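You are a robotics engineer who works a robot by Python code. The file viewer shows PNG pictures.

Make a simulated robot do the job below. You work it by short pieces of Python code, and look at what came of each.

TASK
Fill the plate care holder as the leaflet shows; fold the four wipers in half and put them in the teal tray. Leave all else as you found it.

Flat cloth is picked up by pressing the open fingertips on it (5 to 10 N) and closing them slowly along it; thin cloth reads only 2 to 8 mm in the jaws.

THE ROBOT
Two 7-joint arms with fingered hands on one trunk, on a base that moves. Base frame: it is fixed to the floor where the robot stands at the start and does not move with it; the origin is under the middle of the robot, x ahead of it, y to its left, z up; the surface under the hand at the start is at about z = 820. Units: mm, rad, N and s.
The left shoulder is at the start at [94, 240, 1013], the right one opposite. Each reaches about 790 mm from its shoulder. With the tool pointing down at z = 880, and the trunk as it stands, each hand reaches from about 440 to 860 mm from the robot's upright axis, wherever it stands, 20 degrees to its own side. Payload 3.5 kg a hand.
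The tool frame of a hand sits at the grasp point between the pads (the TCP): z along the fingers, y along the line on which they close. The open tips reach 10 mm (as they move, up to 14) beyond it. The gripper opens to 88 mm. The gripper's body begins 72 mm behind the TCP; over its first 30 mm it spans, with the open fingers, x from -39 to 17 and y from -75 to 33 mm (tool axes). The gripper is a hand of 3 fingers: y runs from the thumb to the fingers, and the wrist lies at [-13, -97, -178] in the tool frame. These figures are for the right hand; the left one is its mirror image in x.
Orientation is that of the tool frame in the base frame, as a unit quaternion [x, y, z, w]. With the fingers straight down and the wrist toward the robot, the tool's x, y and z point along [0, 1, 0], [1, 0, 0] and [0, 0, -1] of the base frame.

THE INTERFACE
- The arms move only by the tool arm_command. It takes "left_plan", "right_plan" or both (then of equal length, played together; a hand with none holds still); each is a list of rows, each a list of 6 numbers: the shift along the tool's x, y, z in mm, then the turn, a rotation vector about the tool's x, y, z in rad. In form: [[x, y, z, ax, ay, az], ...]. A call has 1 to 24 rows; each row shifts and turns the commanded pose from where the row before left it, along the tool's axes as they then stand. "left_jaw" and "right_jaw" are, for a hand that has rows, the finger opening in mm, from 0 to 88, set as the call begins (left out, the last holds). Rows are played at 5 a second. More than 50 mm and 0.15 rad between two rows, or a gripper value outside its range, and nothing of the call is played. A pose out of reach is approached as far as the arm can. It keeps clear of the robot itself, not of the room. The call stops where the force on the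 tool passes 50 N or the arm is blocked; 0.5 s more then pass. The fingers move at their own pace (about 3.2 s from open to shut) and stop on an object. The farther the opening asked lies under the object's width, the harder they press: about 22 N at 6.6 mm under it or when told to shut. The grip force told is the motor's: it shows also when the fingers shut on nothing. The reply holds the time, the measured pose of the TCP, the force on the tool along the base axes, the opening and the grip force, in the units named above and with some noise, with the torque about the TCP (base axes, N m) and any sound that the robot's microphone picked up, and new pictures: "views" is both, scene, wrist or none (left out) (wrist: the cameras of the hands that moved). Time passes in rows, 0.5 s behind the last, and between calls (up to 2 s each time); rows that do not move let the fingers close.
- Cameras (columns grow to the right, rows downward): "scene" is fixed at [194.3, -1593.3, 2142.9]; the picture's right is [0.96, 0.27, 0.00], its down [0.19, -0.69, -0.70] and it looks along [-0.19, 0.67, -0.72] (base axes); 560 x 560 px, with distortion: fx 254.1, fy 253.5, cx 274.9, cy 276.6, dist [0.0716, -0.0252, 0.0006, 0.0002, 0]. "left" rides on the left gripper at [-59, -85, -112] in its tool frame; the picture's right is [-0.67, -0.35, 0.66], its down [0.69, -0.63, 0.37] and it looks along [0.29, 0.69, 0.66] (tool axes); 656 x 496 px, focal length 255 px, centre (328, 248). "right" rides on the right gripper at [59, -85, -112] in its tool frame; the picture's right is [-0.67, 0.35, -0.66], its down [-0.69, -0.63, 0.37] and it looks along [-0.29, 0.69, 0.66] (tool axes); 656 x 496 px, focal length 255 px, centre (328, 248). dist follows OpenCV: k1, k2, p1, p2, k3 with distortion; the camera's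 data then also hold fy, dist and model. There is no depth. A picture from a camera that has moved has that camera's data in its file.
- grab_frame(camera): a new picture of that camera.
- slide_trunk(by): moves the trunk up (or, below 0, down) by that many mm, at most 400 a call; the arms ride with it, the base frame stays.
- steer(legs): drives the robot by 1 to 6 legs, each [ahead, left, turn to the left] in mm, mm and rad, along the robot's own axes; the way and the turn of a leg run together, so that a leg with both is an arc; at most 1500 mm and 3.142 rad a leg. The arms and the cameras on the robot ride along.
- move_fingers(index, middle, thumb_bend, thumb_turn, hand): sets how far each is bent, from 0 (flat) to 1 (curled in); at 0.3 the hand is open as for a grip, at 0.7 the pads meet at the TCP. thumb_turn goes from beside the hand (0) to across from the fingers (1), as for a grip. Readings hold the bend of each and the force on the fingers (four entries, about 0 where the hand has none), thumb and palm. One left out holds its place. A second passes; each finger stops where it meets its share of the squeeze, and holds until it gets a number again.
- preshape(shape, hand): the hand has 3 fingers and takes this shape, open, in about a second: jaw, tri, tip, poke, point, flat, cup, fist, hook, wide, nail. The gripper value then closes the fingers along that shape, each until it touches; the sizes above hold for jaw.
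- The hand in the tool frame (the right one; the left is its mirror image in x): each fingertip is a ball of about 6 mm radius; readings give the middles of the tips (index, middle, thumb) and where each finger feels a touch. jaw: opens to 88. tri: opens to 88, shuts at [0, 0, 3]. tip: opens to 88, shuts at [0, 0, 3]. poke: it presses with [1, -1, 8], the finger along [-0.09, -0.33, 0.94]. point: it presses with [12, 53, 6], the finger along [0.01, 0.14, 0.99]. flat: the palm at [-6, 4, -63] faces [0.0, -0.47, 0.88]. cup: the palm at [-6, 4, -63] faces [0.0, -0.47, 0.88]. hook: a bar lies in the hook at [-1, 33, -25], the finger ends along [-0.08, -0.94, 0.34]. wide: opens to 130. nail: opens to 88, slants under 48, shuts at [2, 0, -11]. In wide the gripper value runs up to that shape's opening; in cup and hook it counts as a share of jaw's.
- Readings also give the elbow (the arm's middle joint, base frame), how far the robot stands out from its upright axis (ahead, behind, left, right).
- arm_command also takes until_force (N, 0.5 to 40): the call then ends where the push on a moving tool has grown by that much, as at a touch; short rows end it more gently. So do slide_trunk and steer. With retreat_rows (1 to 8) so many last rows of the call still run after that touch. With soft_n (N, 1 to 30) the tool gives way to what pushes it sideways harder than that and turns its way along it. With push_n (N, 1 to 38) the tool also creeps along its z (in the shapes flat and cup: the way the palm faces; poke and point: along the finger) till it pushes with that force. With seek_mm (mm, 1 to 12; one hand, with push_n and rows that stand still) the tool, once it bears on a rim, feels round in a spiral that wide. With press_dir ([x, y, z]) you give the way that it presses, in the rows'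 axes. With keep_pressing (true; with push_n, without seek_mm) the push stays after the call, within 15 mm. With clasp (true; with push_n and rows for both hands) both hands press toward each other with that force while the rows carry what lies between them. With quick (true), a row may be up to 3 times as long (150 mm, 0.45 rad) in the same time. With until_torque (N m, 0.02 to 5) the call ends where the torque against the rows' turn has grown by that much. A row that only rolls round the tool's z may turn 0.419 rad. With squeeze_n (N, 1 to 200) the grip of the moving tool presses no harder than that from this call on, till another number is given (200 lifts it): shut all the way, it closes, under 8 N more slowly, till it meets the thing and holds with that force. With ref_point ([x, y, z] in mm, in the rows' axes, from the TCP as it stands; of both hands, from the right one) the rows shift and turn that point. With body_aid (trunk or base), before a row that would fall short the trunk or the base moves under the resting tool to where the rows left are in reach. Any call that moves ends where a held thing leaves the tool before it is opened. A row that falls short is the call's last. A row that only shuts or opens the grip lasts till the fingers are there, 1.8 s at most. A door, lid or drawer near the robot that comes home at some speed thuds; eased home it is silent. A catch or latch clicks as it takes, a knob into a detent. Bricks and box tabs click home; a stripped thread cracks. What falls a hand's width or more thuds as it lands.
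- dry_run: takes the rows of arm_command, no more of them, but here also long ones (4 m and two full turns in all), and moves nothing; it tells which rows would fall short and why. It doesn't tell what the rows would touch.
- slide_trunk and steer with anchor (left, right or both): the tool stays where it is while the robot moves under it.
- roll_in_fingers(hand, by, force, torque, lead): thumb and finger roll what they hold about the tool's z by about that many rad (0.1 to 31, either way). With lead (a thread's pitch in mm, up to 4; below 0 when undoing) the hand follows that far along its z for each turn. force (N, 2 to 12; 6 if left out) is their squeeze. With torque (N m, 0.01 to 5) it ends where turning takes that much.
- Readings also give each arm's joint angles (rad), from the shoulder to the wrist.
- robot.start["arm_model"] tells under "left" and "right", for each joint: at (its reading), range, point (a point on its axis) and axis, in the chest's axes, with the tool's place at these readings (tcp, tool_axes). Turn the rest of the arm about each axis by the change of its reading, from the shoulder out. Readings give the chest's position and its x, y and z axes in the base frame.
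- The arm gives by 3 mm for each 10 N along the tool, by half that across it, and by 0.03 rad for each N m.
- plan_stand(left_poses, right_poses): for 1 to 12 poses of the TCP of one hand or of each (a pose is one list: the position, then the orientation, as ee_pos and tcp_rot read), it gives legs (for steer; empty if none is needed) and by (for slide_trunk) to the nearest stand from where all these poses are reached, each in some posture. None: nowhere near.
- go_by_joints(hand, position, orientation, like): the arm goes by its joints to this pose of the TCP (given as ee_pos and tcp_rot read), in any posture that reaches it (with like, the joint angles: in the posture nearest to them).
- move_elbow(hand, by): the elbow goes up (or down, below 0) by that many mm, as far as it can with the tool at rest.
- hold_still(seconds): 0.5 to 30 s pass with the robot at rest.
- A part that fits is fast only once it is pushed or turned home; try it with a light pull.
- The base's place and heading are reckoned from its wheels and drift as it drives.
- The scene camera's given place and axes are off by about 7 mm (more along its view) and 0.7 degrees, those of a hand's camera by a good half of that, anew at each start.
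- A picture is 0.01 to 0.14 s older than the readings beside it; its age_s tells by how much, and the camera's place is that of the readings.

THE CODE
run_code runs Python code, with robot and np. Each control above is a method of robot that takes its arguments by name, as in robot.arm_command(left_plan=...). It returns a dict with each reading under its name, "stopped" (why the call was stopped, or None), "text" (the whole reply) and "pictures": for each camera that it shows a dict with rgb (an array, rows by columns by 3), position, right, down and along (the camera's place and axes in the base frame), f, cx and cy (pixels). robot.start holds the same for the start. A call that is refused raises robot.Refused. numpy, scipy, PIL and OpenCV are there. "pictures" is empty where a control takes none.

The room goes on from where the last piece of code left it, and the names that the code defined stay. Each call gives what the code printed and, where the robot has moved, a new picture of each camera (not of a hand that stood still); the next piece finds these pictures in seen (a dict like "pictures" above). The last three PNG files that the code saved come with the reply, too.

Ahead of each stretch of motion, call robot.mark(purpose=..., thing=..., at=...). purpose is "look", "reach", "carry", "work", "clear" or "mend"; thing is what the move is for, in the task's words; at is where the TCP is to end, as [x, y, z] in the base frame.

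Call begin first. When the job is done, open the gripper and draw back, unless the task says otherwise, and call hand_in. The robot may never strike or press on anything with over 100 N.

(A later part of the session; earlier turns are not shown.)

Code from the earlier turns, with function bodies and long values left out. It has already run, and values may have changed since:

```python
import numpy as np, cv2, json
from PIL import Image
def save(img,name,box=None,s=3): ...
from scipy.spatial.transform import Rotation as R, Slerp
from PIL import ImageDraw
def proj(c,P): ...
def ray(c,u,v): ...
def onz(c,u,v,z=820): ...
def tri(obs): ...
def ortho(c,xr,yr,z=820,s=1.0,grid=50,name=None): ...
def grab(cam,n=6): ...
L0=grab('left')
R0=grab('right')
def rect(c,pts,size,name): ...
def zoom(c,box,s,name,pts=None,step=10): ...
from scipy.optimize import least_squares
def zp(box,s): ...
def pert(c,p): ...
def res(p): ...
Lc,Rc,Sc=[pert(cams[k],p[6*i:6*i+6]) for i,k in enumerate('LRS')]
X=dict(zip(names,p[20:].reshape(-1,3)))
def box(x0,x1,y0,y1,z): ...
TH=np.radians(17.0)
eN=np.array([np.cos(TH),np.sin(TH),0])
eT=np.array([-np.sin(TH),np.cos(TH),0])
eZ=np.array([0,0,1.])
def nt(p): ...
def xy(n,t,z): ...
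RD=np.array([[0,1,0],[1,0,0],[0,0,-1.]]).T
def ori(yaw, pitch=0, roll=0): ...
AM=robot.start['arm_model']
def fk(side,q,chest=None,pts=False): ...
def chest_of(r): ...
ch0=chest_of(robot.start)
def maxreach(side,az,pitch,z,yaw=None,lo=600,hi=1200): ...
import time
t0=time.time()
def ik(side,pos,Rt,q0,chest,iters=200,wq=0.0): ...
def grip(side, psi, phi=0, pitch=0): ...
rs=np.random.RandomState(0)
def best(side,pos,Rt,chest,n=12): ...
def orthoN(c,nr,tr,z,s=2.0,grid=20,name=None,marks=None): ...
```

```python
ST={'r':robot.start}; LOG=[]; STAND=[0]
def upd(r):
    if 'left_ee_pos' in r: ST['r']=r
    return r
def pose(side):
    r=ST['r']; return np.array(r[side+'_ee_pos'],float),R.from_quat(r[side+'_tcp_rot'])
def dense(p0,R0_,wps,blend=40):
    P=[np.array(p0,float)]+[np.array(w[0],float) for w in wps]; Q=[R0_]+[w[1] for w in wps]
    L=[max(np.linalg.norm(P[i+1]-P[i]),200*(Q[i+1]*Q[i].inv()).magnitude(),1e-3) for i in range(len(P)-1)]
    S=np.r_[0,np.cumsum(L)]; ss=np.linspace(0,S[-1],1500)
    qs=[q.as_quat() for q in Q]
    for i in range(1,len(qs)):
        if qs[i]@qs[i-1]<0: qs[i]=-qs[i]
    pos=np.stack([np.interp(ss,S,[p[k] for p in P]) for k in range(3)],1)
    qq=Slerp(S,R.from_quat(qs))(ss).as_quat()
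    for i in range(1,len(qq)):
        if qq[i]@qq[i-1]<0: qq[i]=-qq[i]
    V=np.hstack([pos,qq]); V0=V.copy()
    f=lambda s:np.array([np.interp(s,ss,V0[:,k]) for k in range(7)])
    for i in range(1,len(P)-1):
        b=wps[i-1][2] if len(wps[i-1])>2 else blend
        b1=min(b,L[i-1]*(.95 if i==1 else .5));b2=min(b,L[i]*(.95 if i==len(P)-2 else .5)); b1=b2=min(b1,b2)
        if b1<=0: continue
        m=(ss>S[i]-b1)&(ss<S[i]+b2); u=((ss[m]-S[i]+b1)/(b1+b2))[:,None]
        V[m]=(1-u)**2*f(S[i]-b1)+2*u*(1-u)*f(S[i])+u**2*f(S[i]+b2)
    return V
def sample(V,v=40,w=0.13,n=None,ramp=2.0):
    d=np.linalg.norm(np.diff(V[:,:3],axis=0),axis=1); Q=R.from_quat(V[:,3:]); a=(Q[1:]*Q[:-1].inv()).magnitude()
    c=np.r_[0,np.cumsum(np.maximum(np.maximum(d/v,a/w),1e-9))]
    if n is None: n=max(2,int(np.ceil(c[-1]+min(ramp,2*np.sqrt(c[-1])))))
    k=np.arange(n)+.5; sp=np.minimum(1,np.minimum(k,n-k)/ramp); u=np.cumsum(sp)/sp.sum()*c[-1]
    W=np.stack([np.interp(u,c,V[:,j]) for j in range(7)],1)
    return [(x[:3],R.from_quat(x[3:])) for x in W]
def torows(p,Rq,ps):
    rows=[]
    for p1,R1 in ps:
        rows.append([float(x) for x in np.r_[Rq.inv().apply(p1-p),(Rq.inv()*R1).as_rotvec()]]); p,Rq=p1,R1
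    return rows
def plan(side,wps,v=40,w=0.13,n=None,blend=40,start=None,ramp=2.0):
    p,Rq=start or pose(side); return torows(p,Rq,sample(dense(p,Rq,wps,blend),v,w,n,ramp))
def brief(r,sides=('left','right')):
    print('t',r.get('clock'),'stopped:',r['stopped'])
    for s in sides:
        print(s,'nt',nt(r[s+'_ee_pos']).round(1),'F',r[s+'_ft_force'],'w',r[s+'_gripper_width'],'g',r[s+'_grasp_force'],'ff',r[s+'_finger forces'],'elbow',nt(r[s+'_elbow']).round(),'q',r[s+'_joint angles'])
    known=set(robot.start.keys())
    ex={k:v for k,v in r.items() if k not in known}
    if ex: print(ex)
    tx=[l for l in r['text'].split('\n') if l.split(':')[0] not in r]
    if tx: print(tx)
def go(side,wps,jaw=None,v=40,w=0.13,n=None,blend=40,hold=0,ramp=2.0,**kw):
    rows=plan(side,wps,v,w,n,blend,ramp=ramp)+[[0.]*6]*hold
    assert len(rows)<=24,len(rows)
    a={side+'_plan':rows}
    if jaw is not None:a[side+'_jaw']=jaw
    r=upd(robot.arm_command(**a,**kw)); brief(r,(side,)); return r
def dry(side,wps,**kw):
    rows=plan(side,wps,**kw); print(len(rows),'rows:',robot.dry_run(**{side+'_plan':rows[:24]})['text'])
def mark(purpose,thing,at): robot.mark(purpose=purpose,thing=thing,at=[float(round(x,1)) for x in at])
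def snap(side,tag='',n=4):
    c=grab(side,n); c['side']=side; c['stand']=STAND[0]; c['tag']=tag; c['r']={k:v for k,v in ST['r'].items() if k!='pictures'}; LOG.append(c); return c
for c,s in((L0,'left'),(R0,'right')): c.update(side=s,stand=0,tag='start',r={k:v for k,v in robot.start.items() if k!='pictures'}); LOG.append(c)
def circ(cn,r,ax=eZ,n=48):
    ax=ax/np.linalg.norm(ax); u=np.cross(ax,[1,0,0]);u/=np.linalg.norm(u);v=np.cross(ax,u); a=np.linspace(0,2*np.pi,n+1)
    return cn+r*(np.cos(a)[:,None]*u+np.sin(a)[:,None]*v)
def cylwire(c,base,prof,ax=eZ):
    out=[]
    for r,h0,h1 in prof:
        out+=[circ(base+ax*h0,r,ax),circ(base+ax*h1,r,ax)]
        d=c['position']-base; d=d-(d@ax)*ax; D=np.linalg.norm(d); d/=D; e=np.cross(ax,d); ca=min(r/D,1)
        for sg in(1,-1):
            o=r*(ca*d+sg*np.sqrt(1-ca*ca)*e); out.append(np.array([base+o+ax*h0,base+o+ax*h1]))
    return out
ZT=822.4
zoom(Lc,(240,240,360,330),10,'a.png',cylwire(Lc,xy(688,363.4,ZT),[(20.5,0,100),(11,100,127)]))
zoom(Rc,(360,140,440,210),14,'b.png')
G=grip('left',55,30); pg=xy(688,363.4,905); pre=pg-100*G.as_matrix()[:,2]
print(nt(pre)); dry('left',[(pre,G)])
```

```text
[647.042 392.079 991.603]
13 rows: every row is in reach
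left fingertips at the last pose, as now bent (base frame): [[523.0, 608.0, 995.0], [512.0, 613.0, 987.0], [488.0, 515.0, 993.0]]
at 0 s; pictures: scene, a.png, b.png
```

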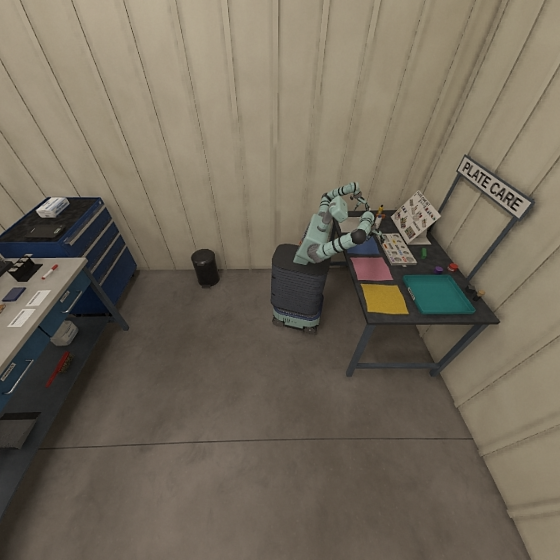

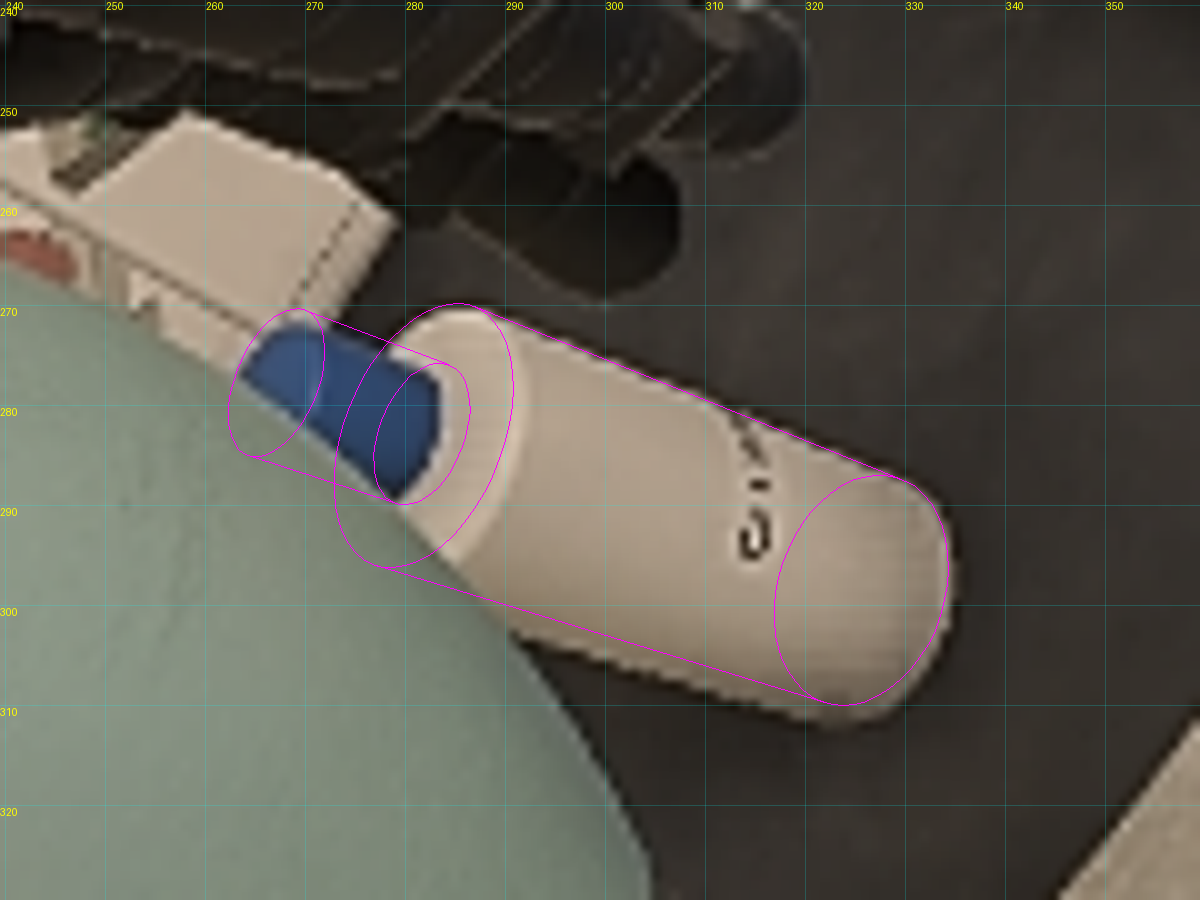

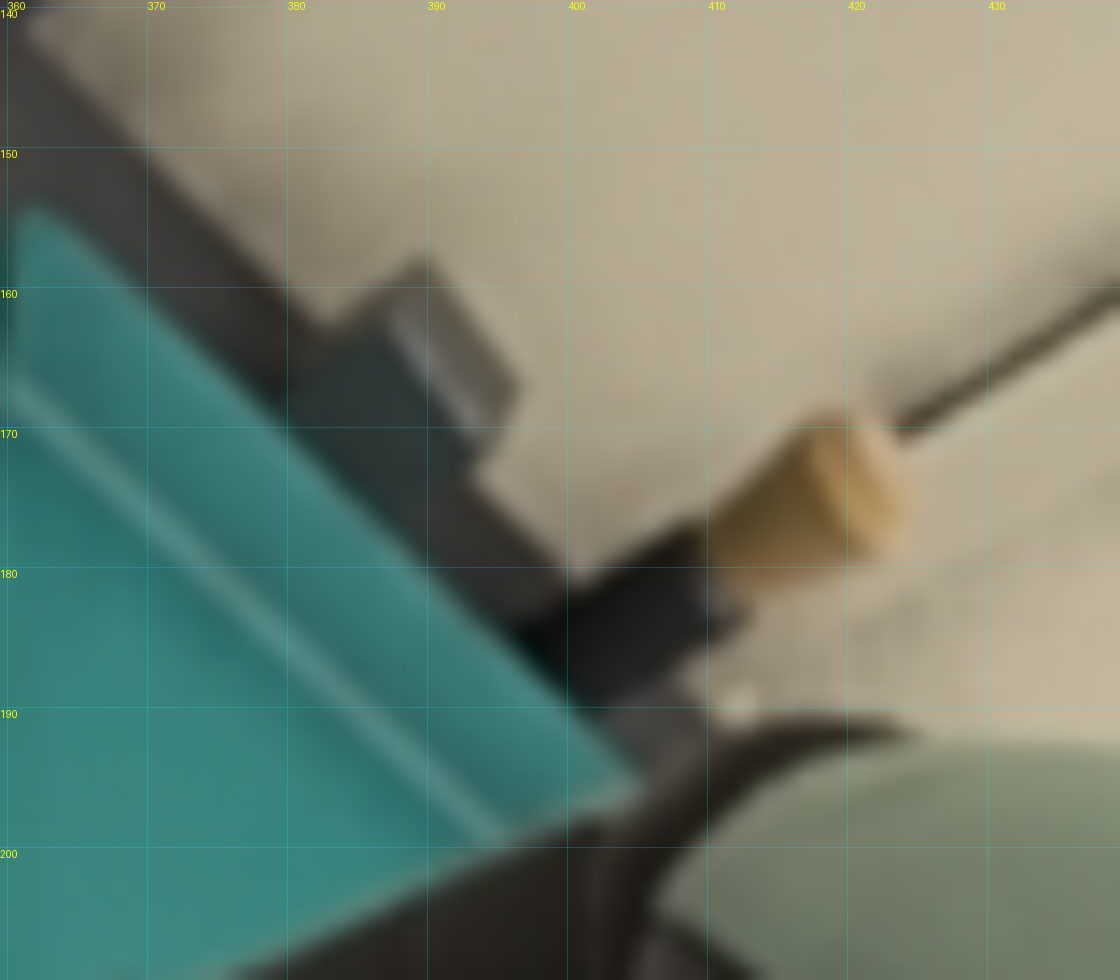

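```python
G=grip('left',55,30); pg=xy(687.5,365,905); pre=pg-95*G.as_matrix()[:,2]
mark('reach','cleaner bottle',pg)
r=go('left',[(pre,G)],jaw=76,w=0.14)
c1=snap('left','pre cleaner')
save(c1['rgb'],'a.png',None,2)
```

```text
t 3.6 stopped: None
left nt [646.7 391.5 989.7] F [0.4, -0.3, -0.6] w 75.5 g 0.0 ff [0.0, 0.0, 0.1, 0.0, 0.0, 0.0] elbow [ 254.  486. 1060.] q [-0.459, 1.648, 1.061, 1.833, 1.602, -1.573, 2.14]
{"left joints allow a turn about the tool's z of": [2.618, -0.873]}
at 4 s; pictures: scene, left, a.png
```

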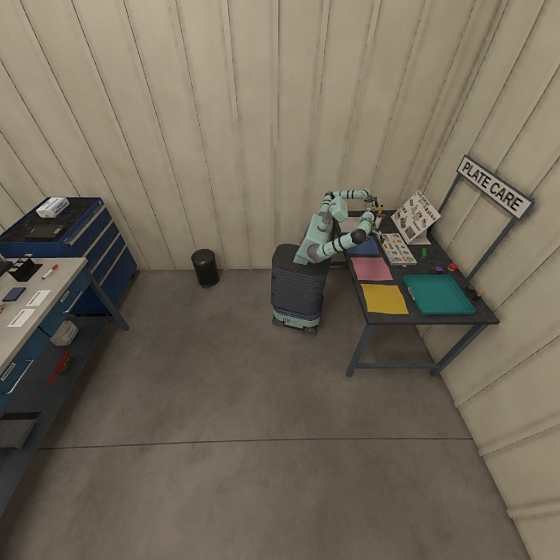

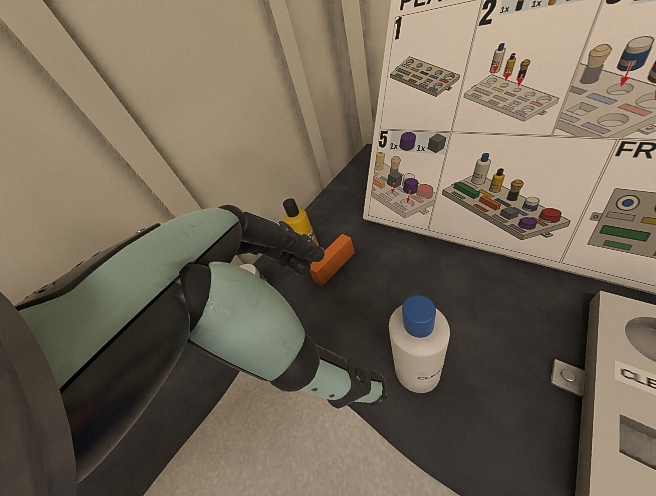

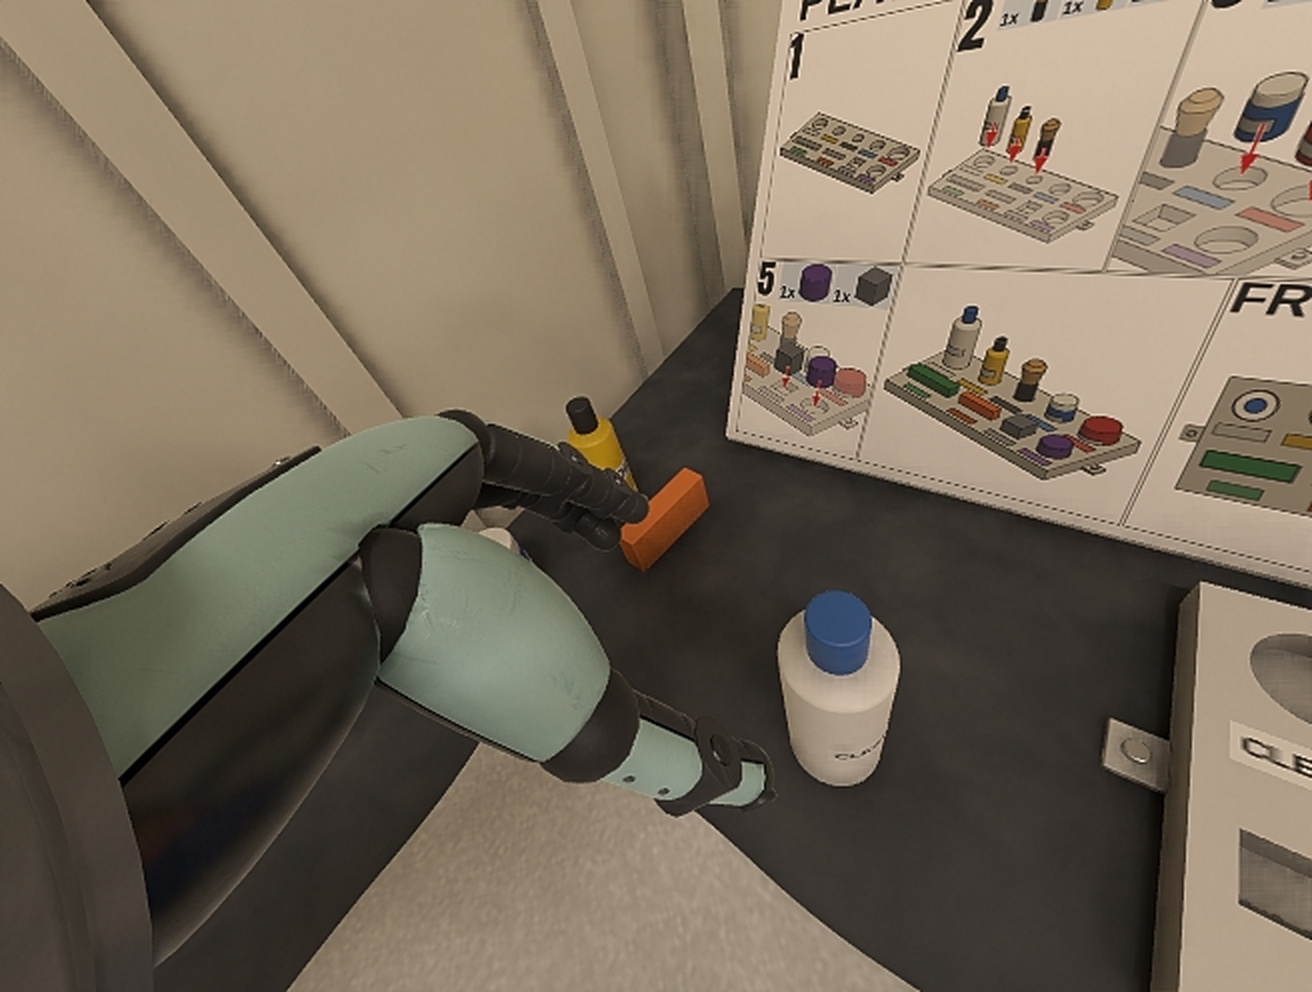

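```python
from scipy.ndimage import map_coordinates, gaussian_filter1d
PAR={'he_left':np.zeros(6),'he_right':np.zeros(6),'st0':np.zeros(6),'zt':np.array([822.4]),'zh':np.array([843.5]),
 'rows':np.array([800.,709.5,758.,668.3,0.0])}
PK={'cleaner':(0,197.5,22.6),'oil':(0,122.3,17.7),'brush':(0,47,15.5),'blue':(0,-25.3,20.5),'wax':(0,-101.3,27.5),'puck':(1,-101.5,25.4),
 'coarse':(1,172.2,13,51.5),'fine':(1,61.8,10,38.6),'lap':(1,-25.5,20,20)}
for k,v in PK.items(): PAR['pk_'+k]=np.array(v[1:],float)
PAR['lab']=np.array([8.5,29.3]); PAR['hold']=np.array([652.3,838.,-144.5,238.4])
def standT(k,P=None):
    s=(P or PAR)['st%d'%k]; Rm=R.from_rotvec(s[3:]); piv=xy(750,0,830); return Rm,piv+s[:3]-Rm.apply(piv)
def cam(c,P=None):
    P=P or PAR; he=P['he_'+c['side']]+P.get('fr%d'%c.get('id',-1),0)
    M=np.array([c['right'],c['down'],c['along']]).T; U,_,Vt=np.linalg.svd(M); M=U@Vt
    pos=c['position']+M@he[:3]; M=M@R.from_rotvec(he[3:]).as_matrix()
    Rm,tt=standT(c['stand'],P); pos=Rm.apply(pos)+tt; M=Rm.as_matrix()@M
    return dict(position=pos,right=M[:,0],down=M[:,1],along=M[:,2],f=c['f'],cx=c['cx']-.5,cy=c['cy']-.5,rgb=c['rgb'])
def wpose(r,side,stand,P=None):
    Rm,tt=standT(stand,P); return Rm.apply(np.array(r[side+'_ee_pos'],float))+tt,Rm*R.from_quat(r[side+'_tcp_rot'])
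def pose(side): return wpose(ST['r'],side,STAND[0])
def hxy(P,n,t):
    a=P['rows'][4]; n=np.asarray(n,float);t=np.asarray(t,float)
    n2=n-a*(t-47); t2=t+a*(n-750); return n2[...,None]*eN+t2[...,None]*eT+P['zh'][0]*eZ
def rectpts(n0,t0,hn,ht,step=4,m=2.5):
    a=np.linspace(-ht+m,ht-m,max(3,int(2*ht/step))); b=np.linspace(-hn+m,hn-m,max(3,int(2*hn/step)))
    return a,b
def holder_prims(P):
    out={}
    def rc(n0,t0,hn,ht,ka,kb):
        a=np.linspace(-.88,.88,ka)*ht; b=np.linspace(-.7,.7,kb)*hn
        n=np.r_[np.full(ka,hn),np.full(ka,-hn),b,b]; t=np.r_[a,a,np.full(kb,ht),np.full(kb,-ht)]
        on=np.r_[np.ones(ka),-np.ones(ka),np.zeros(2*kb)]; ot=np.r_[np.zeros(2*ka),np.ones(kb),-np.ones(kb)]
        return hxy(P,n0+n,t0+t),on[:,None]*eN+ot[:,None]*eT
    for k,v in PK.items():
        p=P['pk_'+k]; n0=P['rows'][v[0]]
        if len(p)==2:
            a=np.linspace(0,2*np.pi,36,endpoint=False); out['pk_'+k]=(hxy(P,n0+p[1]*np.cos(a),p[0]+p[1]*np.sin(a)),np.cos(a)[:,None]*eN+np.sin(a)[:,None]*eT)
        else: out['pk_'+k]=rc(n0,p[0],p[1],p[2],12,6)
        if k not in('cleaner',): out['lab_'+k]=rc(P['rows'][2+v[0]],p[0],P['lab'][0],P['lab'][1],6,4)
    h=P['hold']; p,o=rc((h[0]+h[1])/2,(h[2]+h[3])/2,(h[1]-h[0])/2,(h[3]-h[2])/2,24,12); out['hold']=(p,-o)
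    return out
OBJ={}
def objframe(P,name,c):
    # returns base centre and rotation of the object for picture c
    key=c.get('state',{}).get(name,name); p=P['o_'+key]
    if '@' in key:
        pos,Rq=wpose(c['r'],c['side'],c['stand'],P); return pos+Rq.apply(p[:3]),Rq*GR[key]*R.from_rotvec(p[3:6])
    return xy(p[0],p[1],P['zt'][0]+(p[3] if len(p)>3 else 0)),R.from_euler('z',TH+(p[2] if len(p)>2 else 0))
GR={}
def obj_prims(P,name,c,cm):
    base,Ro=objframe(P,name,c); d=P['d_'+name]; M=Ro.as_matrix(); out={}
    if OBJ[name]=='box':
        hx,hy,H=d; cl=M.T@(cm['position']-base-M[:,2]*H/2); hs=np.array([hx,hy,H/2])
        for ax in range(3):
            i,j=[k for k in range(3) if k!=ax]
            for si in(1,-1):
                for sj in(1,-1):
                    u=np.zeros((10,3)); u[:,ax]=np.linspace(-.8,.8,10)*hs[ax]; u[:,i]=si*hs[i];u[:,j]=sj*hs[j]
                    vis=int(cl[i]*si>hs[i])+int(cl[j]*sj>hs[j])
                    out['%s_e%d%+d%+d'%(name,ax,si,sj)]=(base+M[:,2]*H/2+u@M.T,None,np.tile(M[:,ax],(10,1)),vis)
        return out
    ax=M[:,2]; v=cm['position']-base; hc=v@ax; v=v-hc*ax; D=np.linalg.norm(v); v/=D; e=np.cross(ax,v)
    for kind,ri,h0,h1 in OBJ[name]:
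        r=d[ri]; H=lambda h:(d[h] if isinstance(h,int) else h); ca=min(r/D,1)
        if kind=='side':
            hs=np.linspace(H(h0),H(h1),16)[2:-2]
            for sg in(1,-1): out['%s_side%d%+d'%(name,ri,sg)]=(base+r*(ca*v+sg*np.sqrt(1-ca*ca)*e)+hs[:,None]*ax,None,np.tile(ax,(len(hs),1)),1)
        else:
            am=np.arccos(ca)*.85; a={'near':np.linspace(-am,am,16),'far':np.linspace(np.pi-1.3,np.pi+1.3,16)}[kind]
            out['%s_%s%d_%s'%(name,kind,ri,h0)]=(base+H(h0)*ax+r*(np.cos(a)[:,None]*v+np.sin(a)[:,None]*e),None,-np.sin(a)[:,None]*v+np.cos(a)[:,None]*e,1)
    return out
def prims(P,c,what,cm):
    out={}
    for w in what:
        if w=='holder':
            for k,(p,o) in holder_prims(P).items(): out[k]=(p,o,np.cross(o,eZ),1)
        else: out.update(obj_prims(P,w,c,cm))
    return out
HANDPOLY=np.array([(0,290),(60,250),(150,218),(215,200),(250,205),(345,235),(345,265),(312,283),(270,275),(310,335),(400,365),(398,425),(330,415),(240,382),(190,350),(80,496),(0,496)],np.int32)
def handmask(c):
    m=np.zeros((496,656),np.uint8); hp=c.get('handpoly',HANDPOLY).copy()
    if c['side']=='right': hp[:,0]=655-hp[:,0]
    cv2.fillPoly(m,[hp],1)
    for pl in c.get('block',[]): cv2.fillPoly(m,[np.array(pl,np.int32)],1)
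    return m
def measure(c,what,rad=3,skip=(),minc=6):
    cm=cam(c); img=c['rgb'].astype(float); hm=handmask(c); E={}
    ss=np.arange(-rad-2,rad+2.01,.25)
    for k,(p,o,tg,vis) in prims(PAR,c,what,cm).items():
        if vis==0 or any(s in k for s in skip): continue
        q=proj(cm,p); q2=proj(cm,p+tg*.5); tn=q2-q; tn/=np.linalg.norm(tn,axis=1)[:,None]; nr=np.stack([-tn[:,1],tn[:,0]],1)
        if o is not None: nr*=np.sign(np.sum(nr*(proj(cm,p+o*.5)-q),1))[:,None]
        idx=[];Q=[]
        for i in range(len(p)):
            if not(np.isfinite(q[i]).all() and np.isfinite(nr[i]).all() and 6<q[i,0]<649 and 6<q[i,1]<489): continue
            if hm[int(q[i,1]),int(q[i,0])] and not(o is None and c.get('nomask')): continue
            pts=q[i]+ss[:,None,None]*nr[i]+np.array([-1,0,1])[None,:,None]*tn[i]
            pr=np.stack([map_coordinates(img[...,ch],[pts[...,1],pts[...,0]],order=1,mode='nearest').mean(1) for ch in range(3)],1)
            g=gaussian_filter1d(pr,2.0,axis=0,order=1)*4
            if o is not None and k[:3]!='lab': gg=g.mean(1)
            else: gg=np.linalg.norm(g,axis=1)/1.73
            w=gg*np.exp(-(ss/(1.5*rad))**2); w[:8]=0;w[-8:]=0; j=int(np.argmax(w))
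            while 8<=j<len(ss)-8 and max(gg[j-1],gg[j+1])>gg[j]: j+=1 if gg[j+1]>gg[j-1] else -1
            if j<=8 or j>=len(ss)-9 or gg[j]<(12 if o is not None else minc): continue
            if o is not None:
                col=pr[min(j+7,len(ss)-1)]
                if col.mean()<95 or col[0]-col[2]>60 or col[0]<col[2] or col[1]>col[0]+3: continue
            s=ss[j]+.25*.5*(gg[j-1]-gg[j+1])/(gg[j-1]-2*gg[j]+gg[j+1]-1e-9)
            idx.append(i);Q.append(q[i]+s*nr[i])
        if len(idx)>=3: E[k]=(np.array(idx),np.array(Q),nr[idx])
    c.setdefault('E',{}); 
    for w in what:
        for k in list(c['E']):
            if (w=='holder' and (k[:3] in('pk_','lab') or k=='hold')) or k.startswith(w+'_'): del c['E'][k]
    c['E'].update(E); c['what']=sorted(set(c.get('what',[]))|set(what)); return sum(len(v[0]) for v in E.values())
PRI={}
def fres(P,c,only=None):
    cm=cam(c,P); r=[np.zeros(0)]
    what=[w for w in c.get('what',[]) if only is None or w in only]
    for k,v in prims(P,c,what,cm).items():
        if k in c['E']:
            i,Q,nr=c['E'][k]; r.append(np.sum((proj(cm,v[0][i])-Q)*nr,1)/0.6)
    if only is None or 'pts' in only:
        for k,uv in c.get('pts',{}).items(): r.append((proj(cm,P['p_'+k])-uv)/0.4)
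    return np.nan_to_num(np.concatenate(r))
def solve(free,frames,only=None,show=True):
    free=[k for k in free]; sz=np.cumsum([0]+[len(PAR[k]) for k in free])
    def mk(x):
        P=dict(PAR)
        for i,k in enumerate(free): P[k]=x[sz[i]:sz[i+1]]
        return P
    def f(x):
        P=mk(x); r=np.concatenate([fres(P,c,only) for c in frames]); r=np.sign(r)*np.sqrt(np.log1p((r/.8)**2))*.8
        return np.concatenate([r]+[(P[k]-PRI[k][0])/PRI[k][1] for k in free if k in PRI])
    s=least_squares(f,np.concatenate([PAR[k] for k in free]).astype(float),x_scale='jac',max_nfev=25,diff_step=None,ftol=1e-5)
    PAR.update(mk(s.x)); sd=np.sqrt(np.abs(np.diag(np.linalg.pinv(s.jac.T@s.jac))))
    if show:
        for i,k in enumerate(free):
            if show is True and k[:2]=='fr': continue
            print(k,PAR[k].round(4 if k[:2] in('he','st','ro') else 3),'+-',sd[sz[i]:sz[i+1]].round(3))
        print('px med',[round(float(np.median(np.abs(fres(PAR,c,only))))*.6,2) for c in frames if len(fres(PAR,c,only))])
def view(c,what,box,s,name='a.png',edges=True):
    cm=cam(c); im=zoom(cm,box,s,None,step=20); d=ImageDraw.Draw(im); f=lambda q:((q[0]-box[0]+.5)*s,(q[1]-box[1]+.5)*s)
    for k,v in prims(PAR,c,what,cm).items():
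        if v[3]==0: continue
        for q in proj(cm,v[0]):
            if np.isfinite(q).all(): x,y=f(q); d.ellipse([x-1.5,y-1.5,x+1.5,y+1.5],fill=(255,0,255))
        if edges and k in c.get('E',{}):
            for q in c['E'][k][1]: x,y=f(q); d.ellipse([x-1,y-1,x+1,y+1],fill=(0,255,0))
    im.save(name)
def reg(c):
    c['id']=[i for i,x in enumerate(LOG) if x is c][0]; k='fr%d'%c['id']; PAR[k]=np.zeros(6); PRI[k]=(np.zeros(6),np.array([.5,.5,.5,.0015,.0015,.0015]))
for c in LOG: reg(c)
def snap(side,tag='',n=4,**kw):
    c=grab(side,n); c['side']=side; c['stand']=STAND[0]; c['tag']=tag; c['r']={k:v for k,v in ST['r'].items() if k!='pictures'}; c.update(kw); LOG.append(c); reg(c); return c
for s,c,cc in(('left',L0,Lc),('right',R0,Rc)):
    M=np.array([c['right'],c['down'],c['along']]).T; M2=np.array([cc['right'],cc['down'],cc['along']]).T
    PAR['he_'+s]=np.r_[M.T@(cc['position']-c['position']),R.from_matrix(M.T@M2).as_rotvec()]+np.array([0,0,0,.5/255,-.5/255,0])
    PRI['he_'+s]=(np.zeros(6),np.array([3,3,3,.005,.005,.005]))
PRI['zt']=(np.array([821.]),np.array([4.]))
OBJ['cleaner']=[('side',0,0.,1),('near',0,0.,0),('side',2,3,4),('far',2,4,0)]
PAR['d_cleaner']=np.array([21.5,97,10,104,126]); PAR['o_cleaner']=np.array([687.,365.])
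print(measure(L0,['holder']),measure(R0,['holder']))
view(L0,['holder','cleaner'],(250,10,530,320),4,'a.png'); view(c1,['holder','cleaner'],(370,270,656,496),5,'b.png')
```

```text
550 482
at 4 s; pictures: a.png, b.png
```

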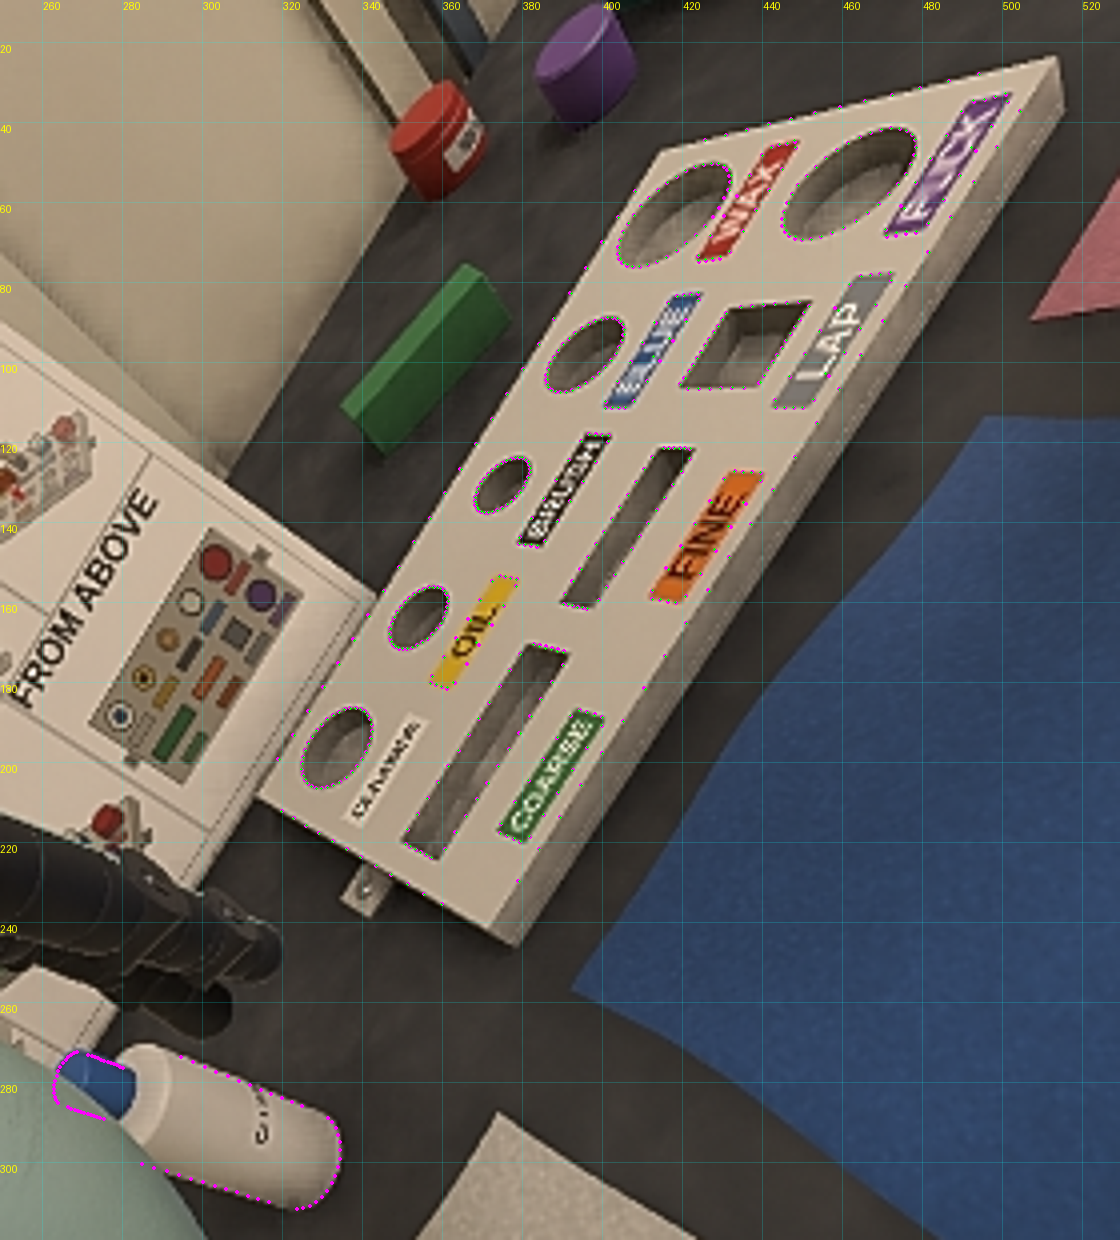

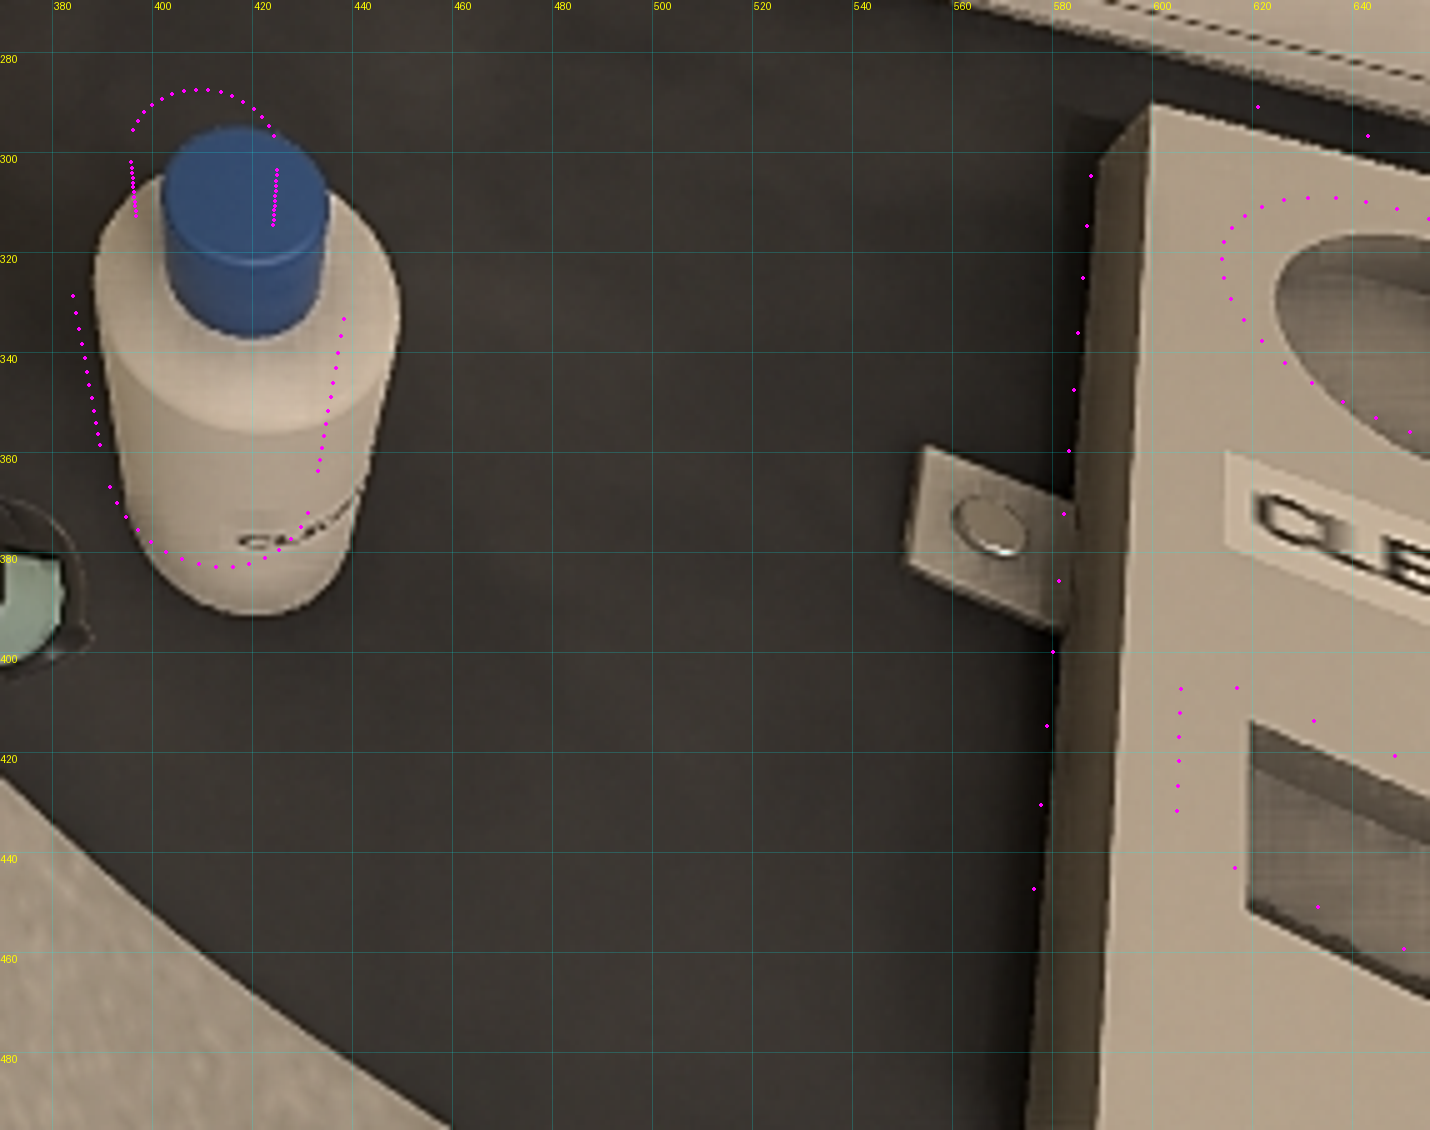

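```python
def seed(c,pairs,key=None,sig=(20,20,20,.02,.02,.02)):
    key=key or 'fr%d'%c['id']; x0=PAR[key].copy()
    def f(x):
        P=dict(PAR);P[key]=x; cm=cam(c,P)
        return np.concatenate([(proj(cm,p)-uv) for p,uv in pairs]+[(x-x0)/np.array(sig)])
    s=least_squares(f,x0,x_scale='jac'); PAR[key]=s.x; print(s.x,s.fun.round(1))
z=zp((370,270),5)
seed(c1,[(hxy(PAR,838,238.4),z(1152,102)),(hxy(PAR,722.5,223.7),z(1250,721)),(hxy(PAR,696.5,223.7),z(1246,910)),(xy(687,365,948.4),z(245,195))])
PAR['d_cleaner']=np.array([22,97,10.5,104,126.])
for c in(L0,c1): print(measure(c,['holder','cleaner'],rad=4))
zoom(L0,(220,130,350,280),9,'a.png');zoom(c1,(540,120,656,270),9,'b.png')
view(c1,['holder','cleaner'],(370,270,656,496),5,'c.png')
```

```text
[-3.647 -4.846  3.827  0.003 -0.005 -0.003] [-0.  -0.2 -0.2  0.7  0.2 -0.5  0.  -0.  -0.2 -0.2  0.2  0.1 -0.3 -0.1]
579
111
at 4 s; pictures: a.png, b.png, c.png
```

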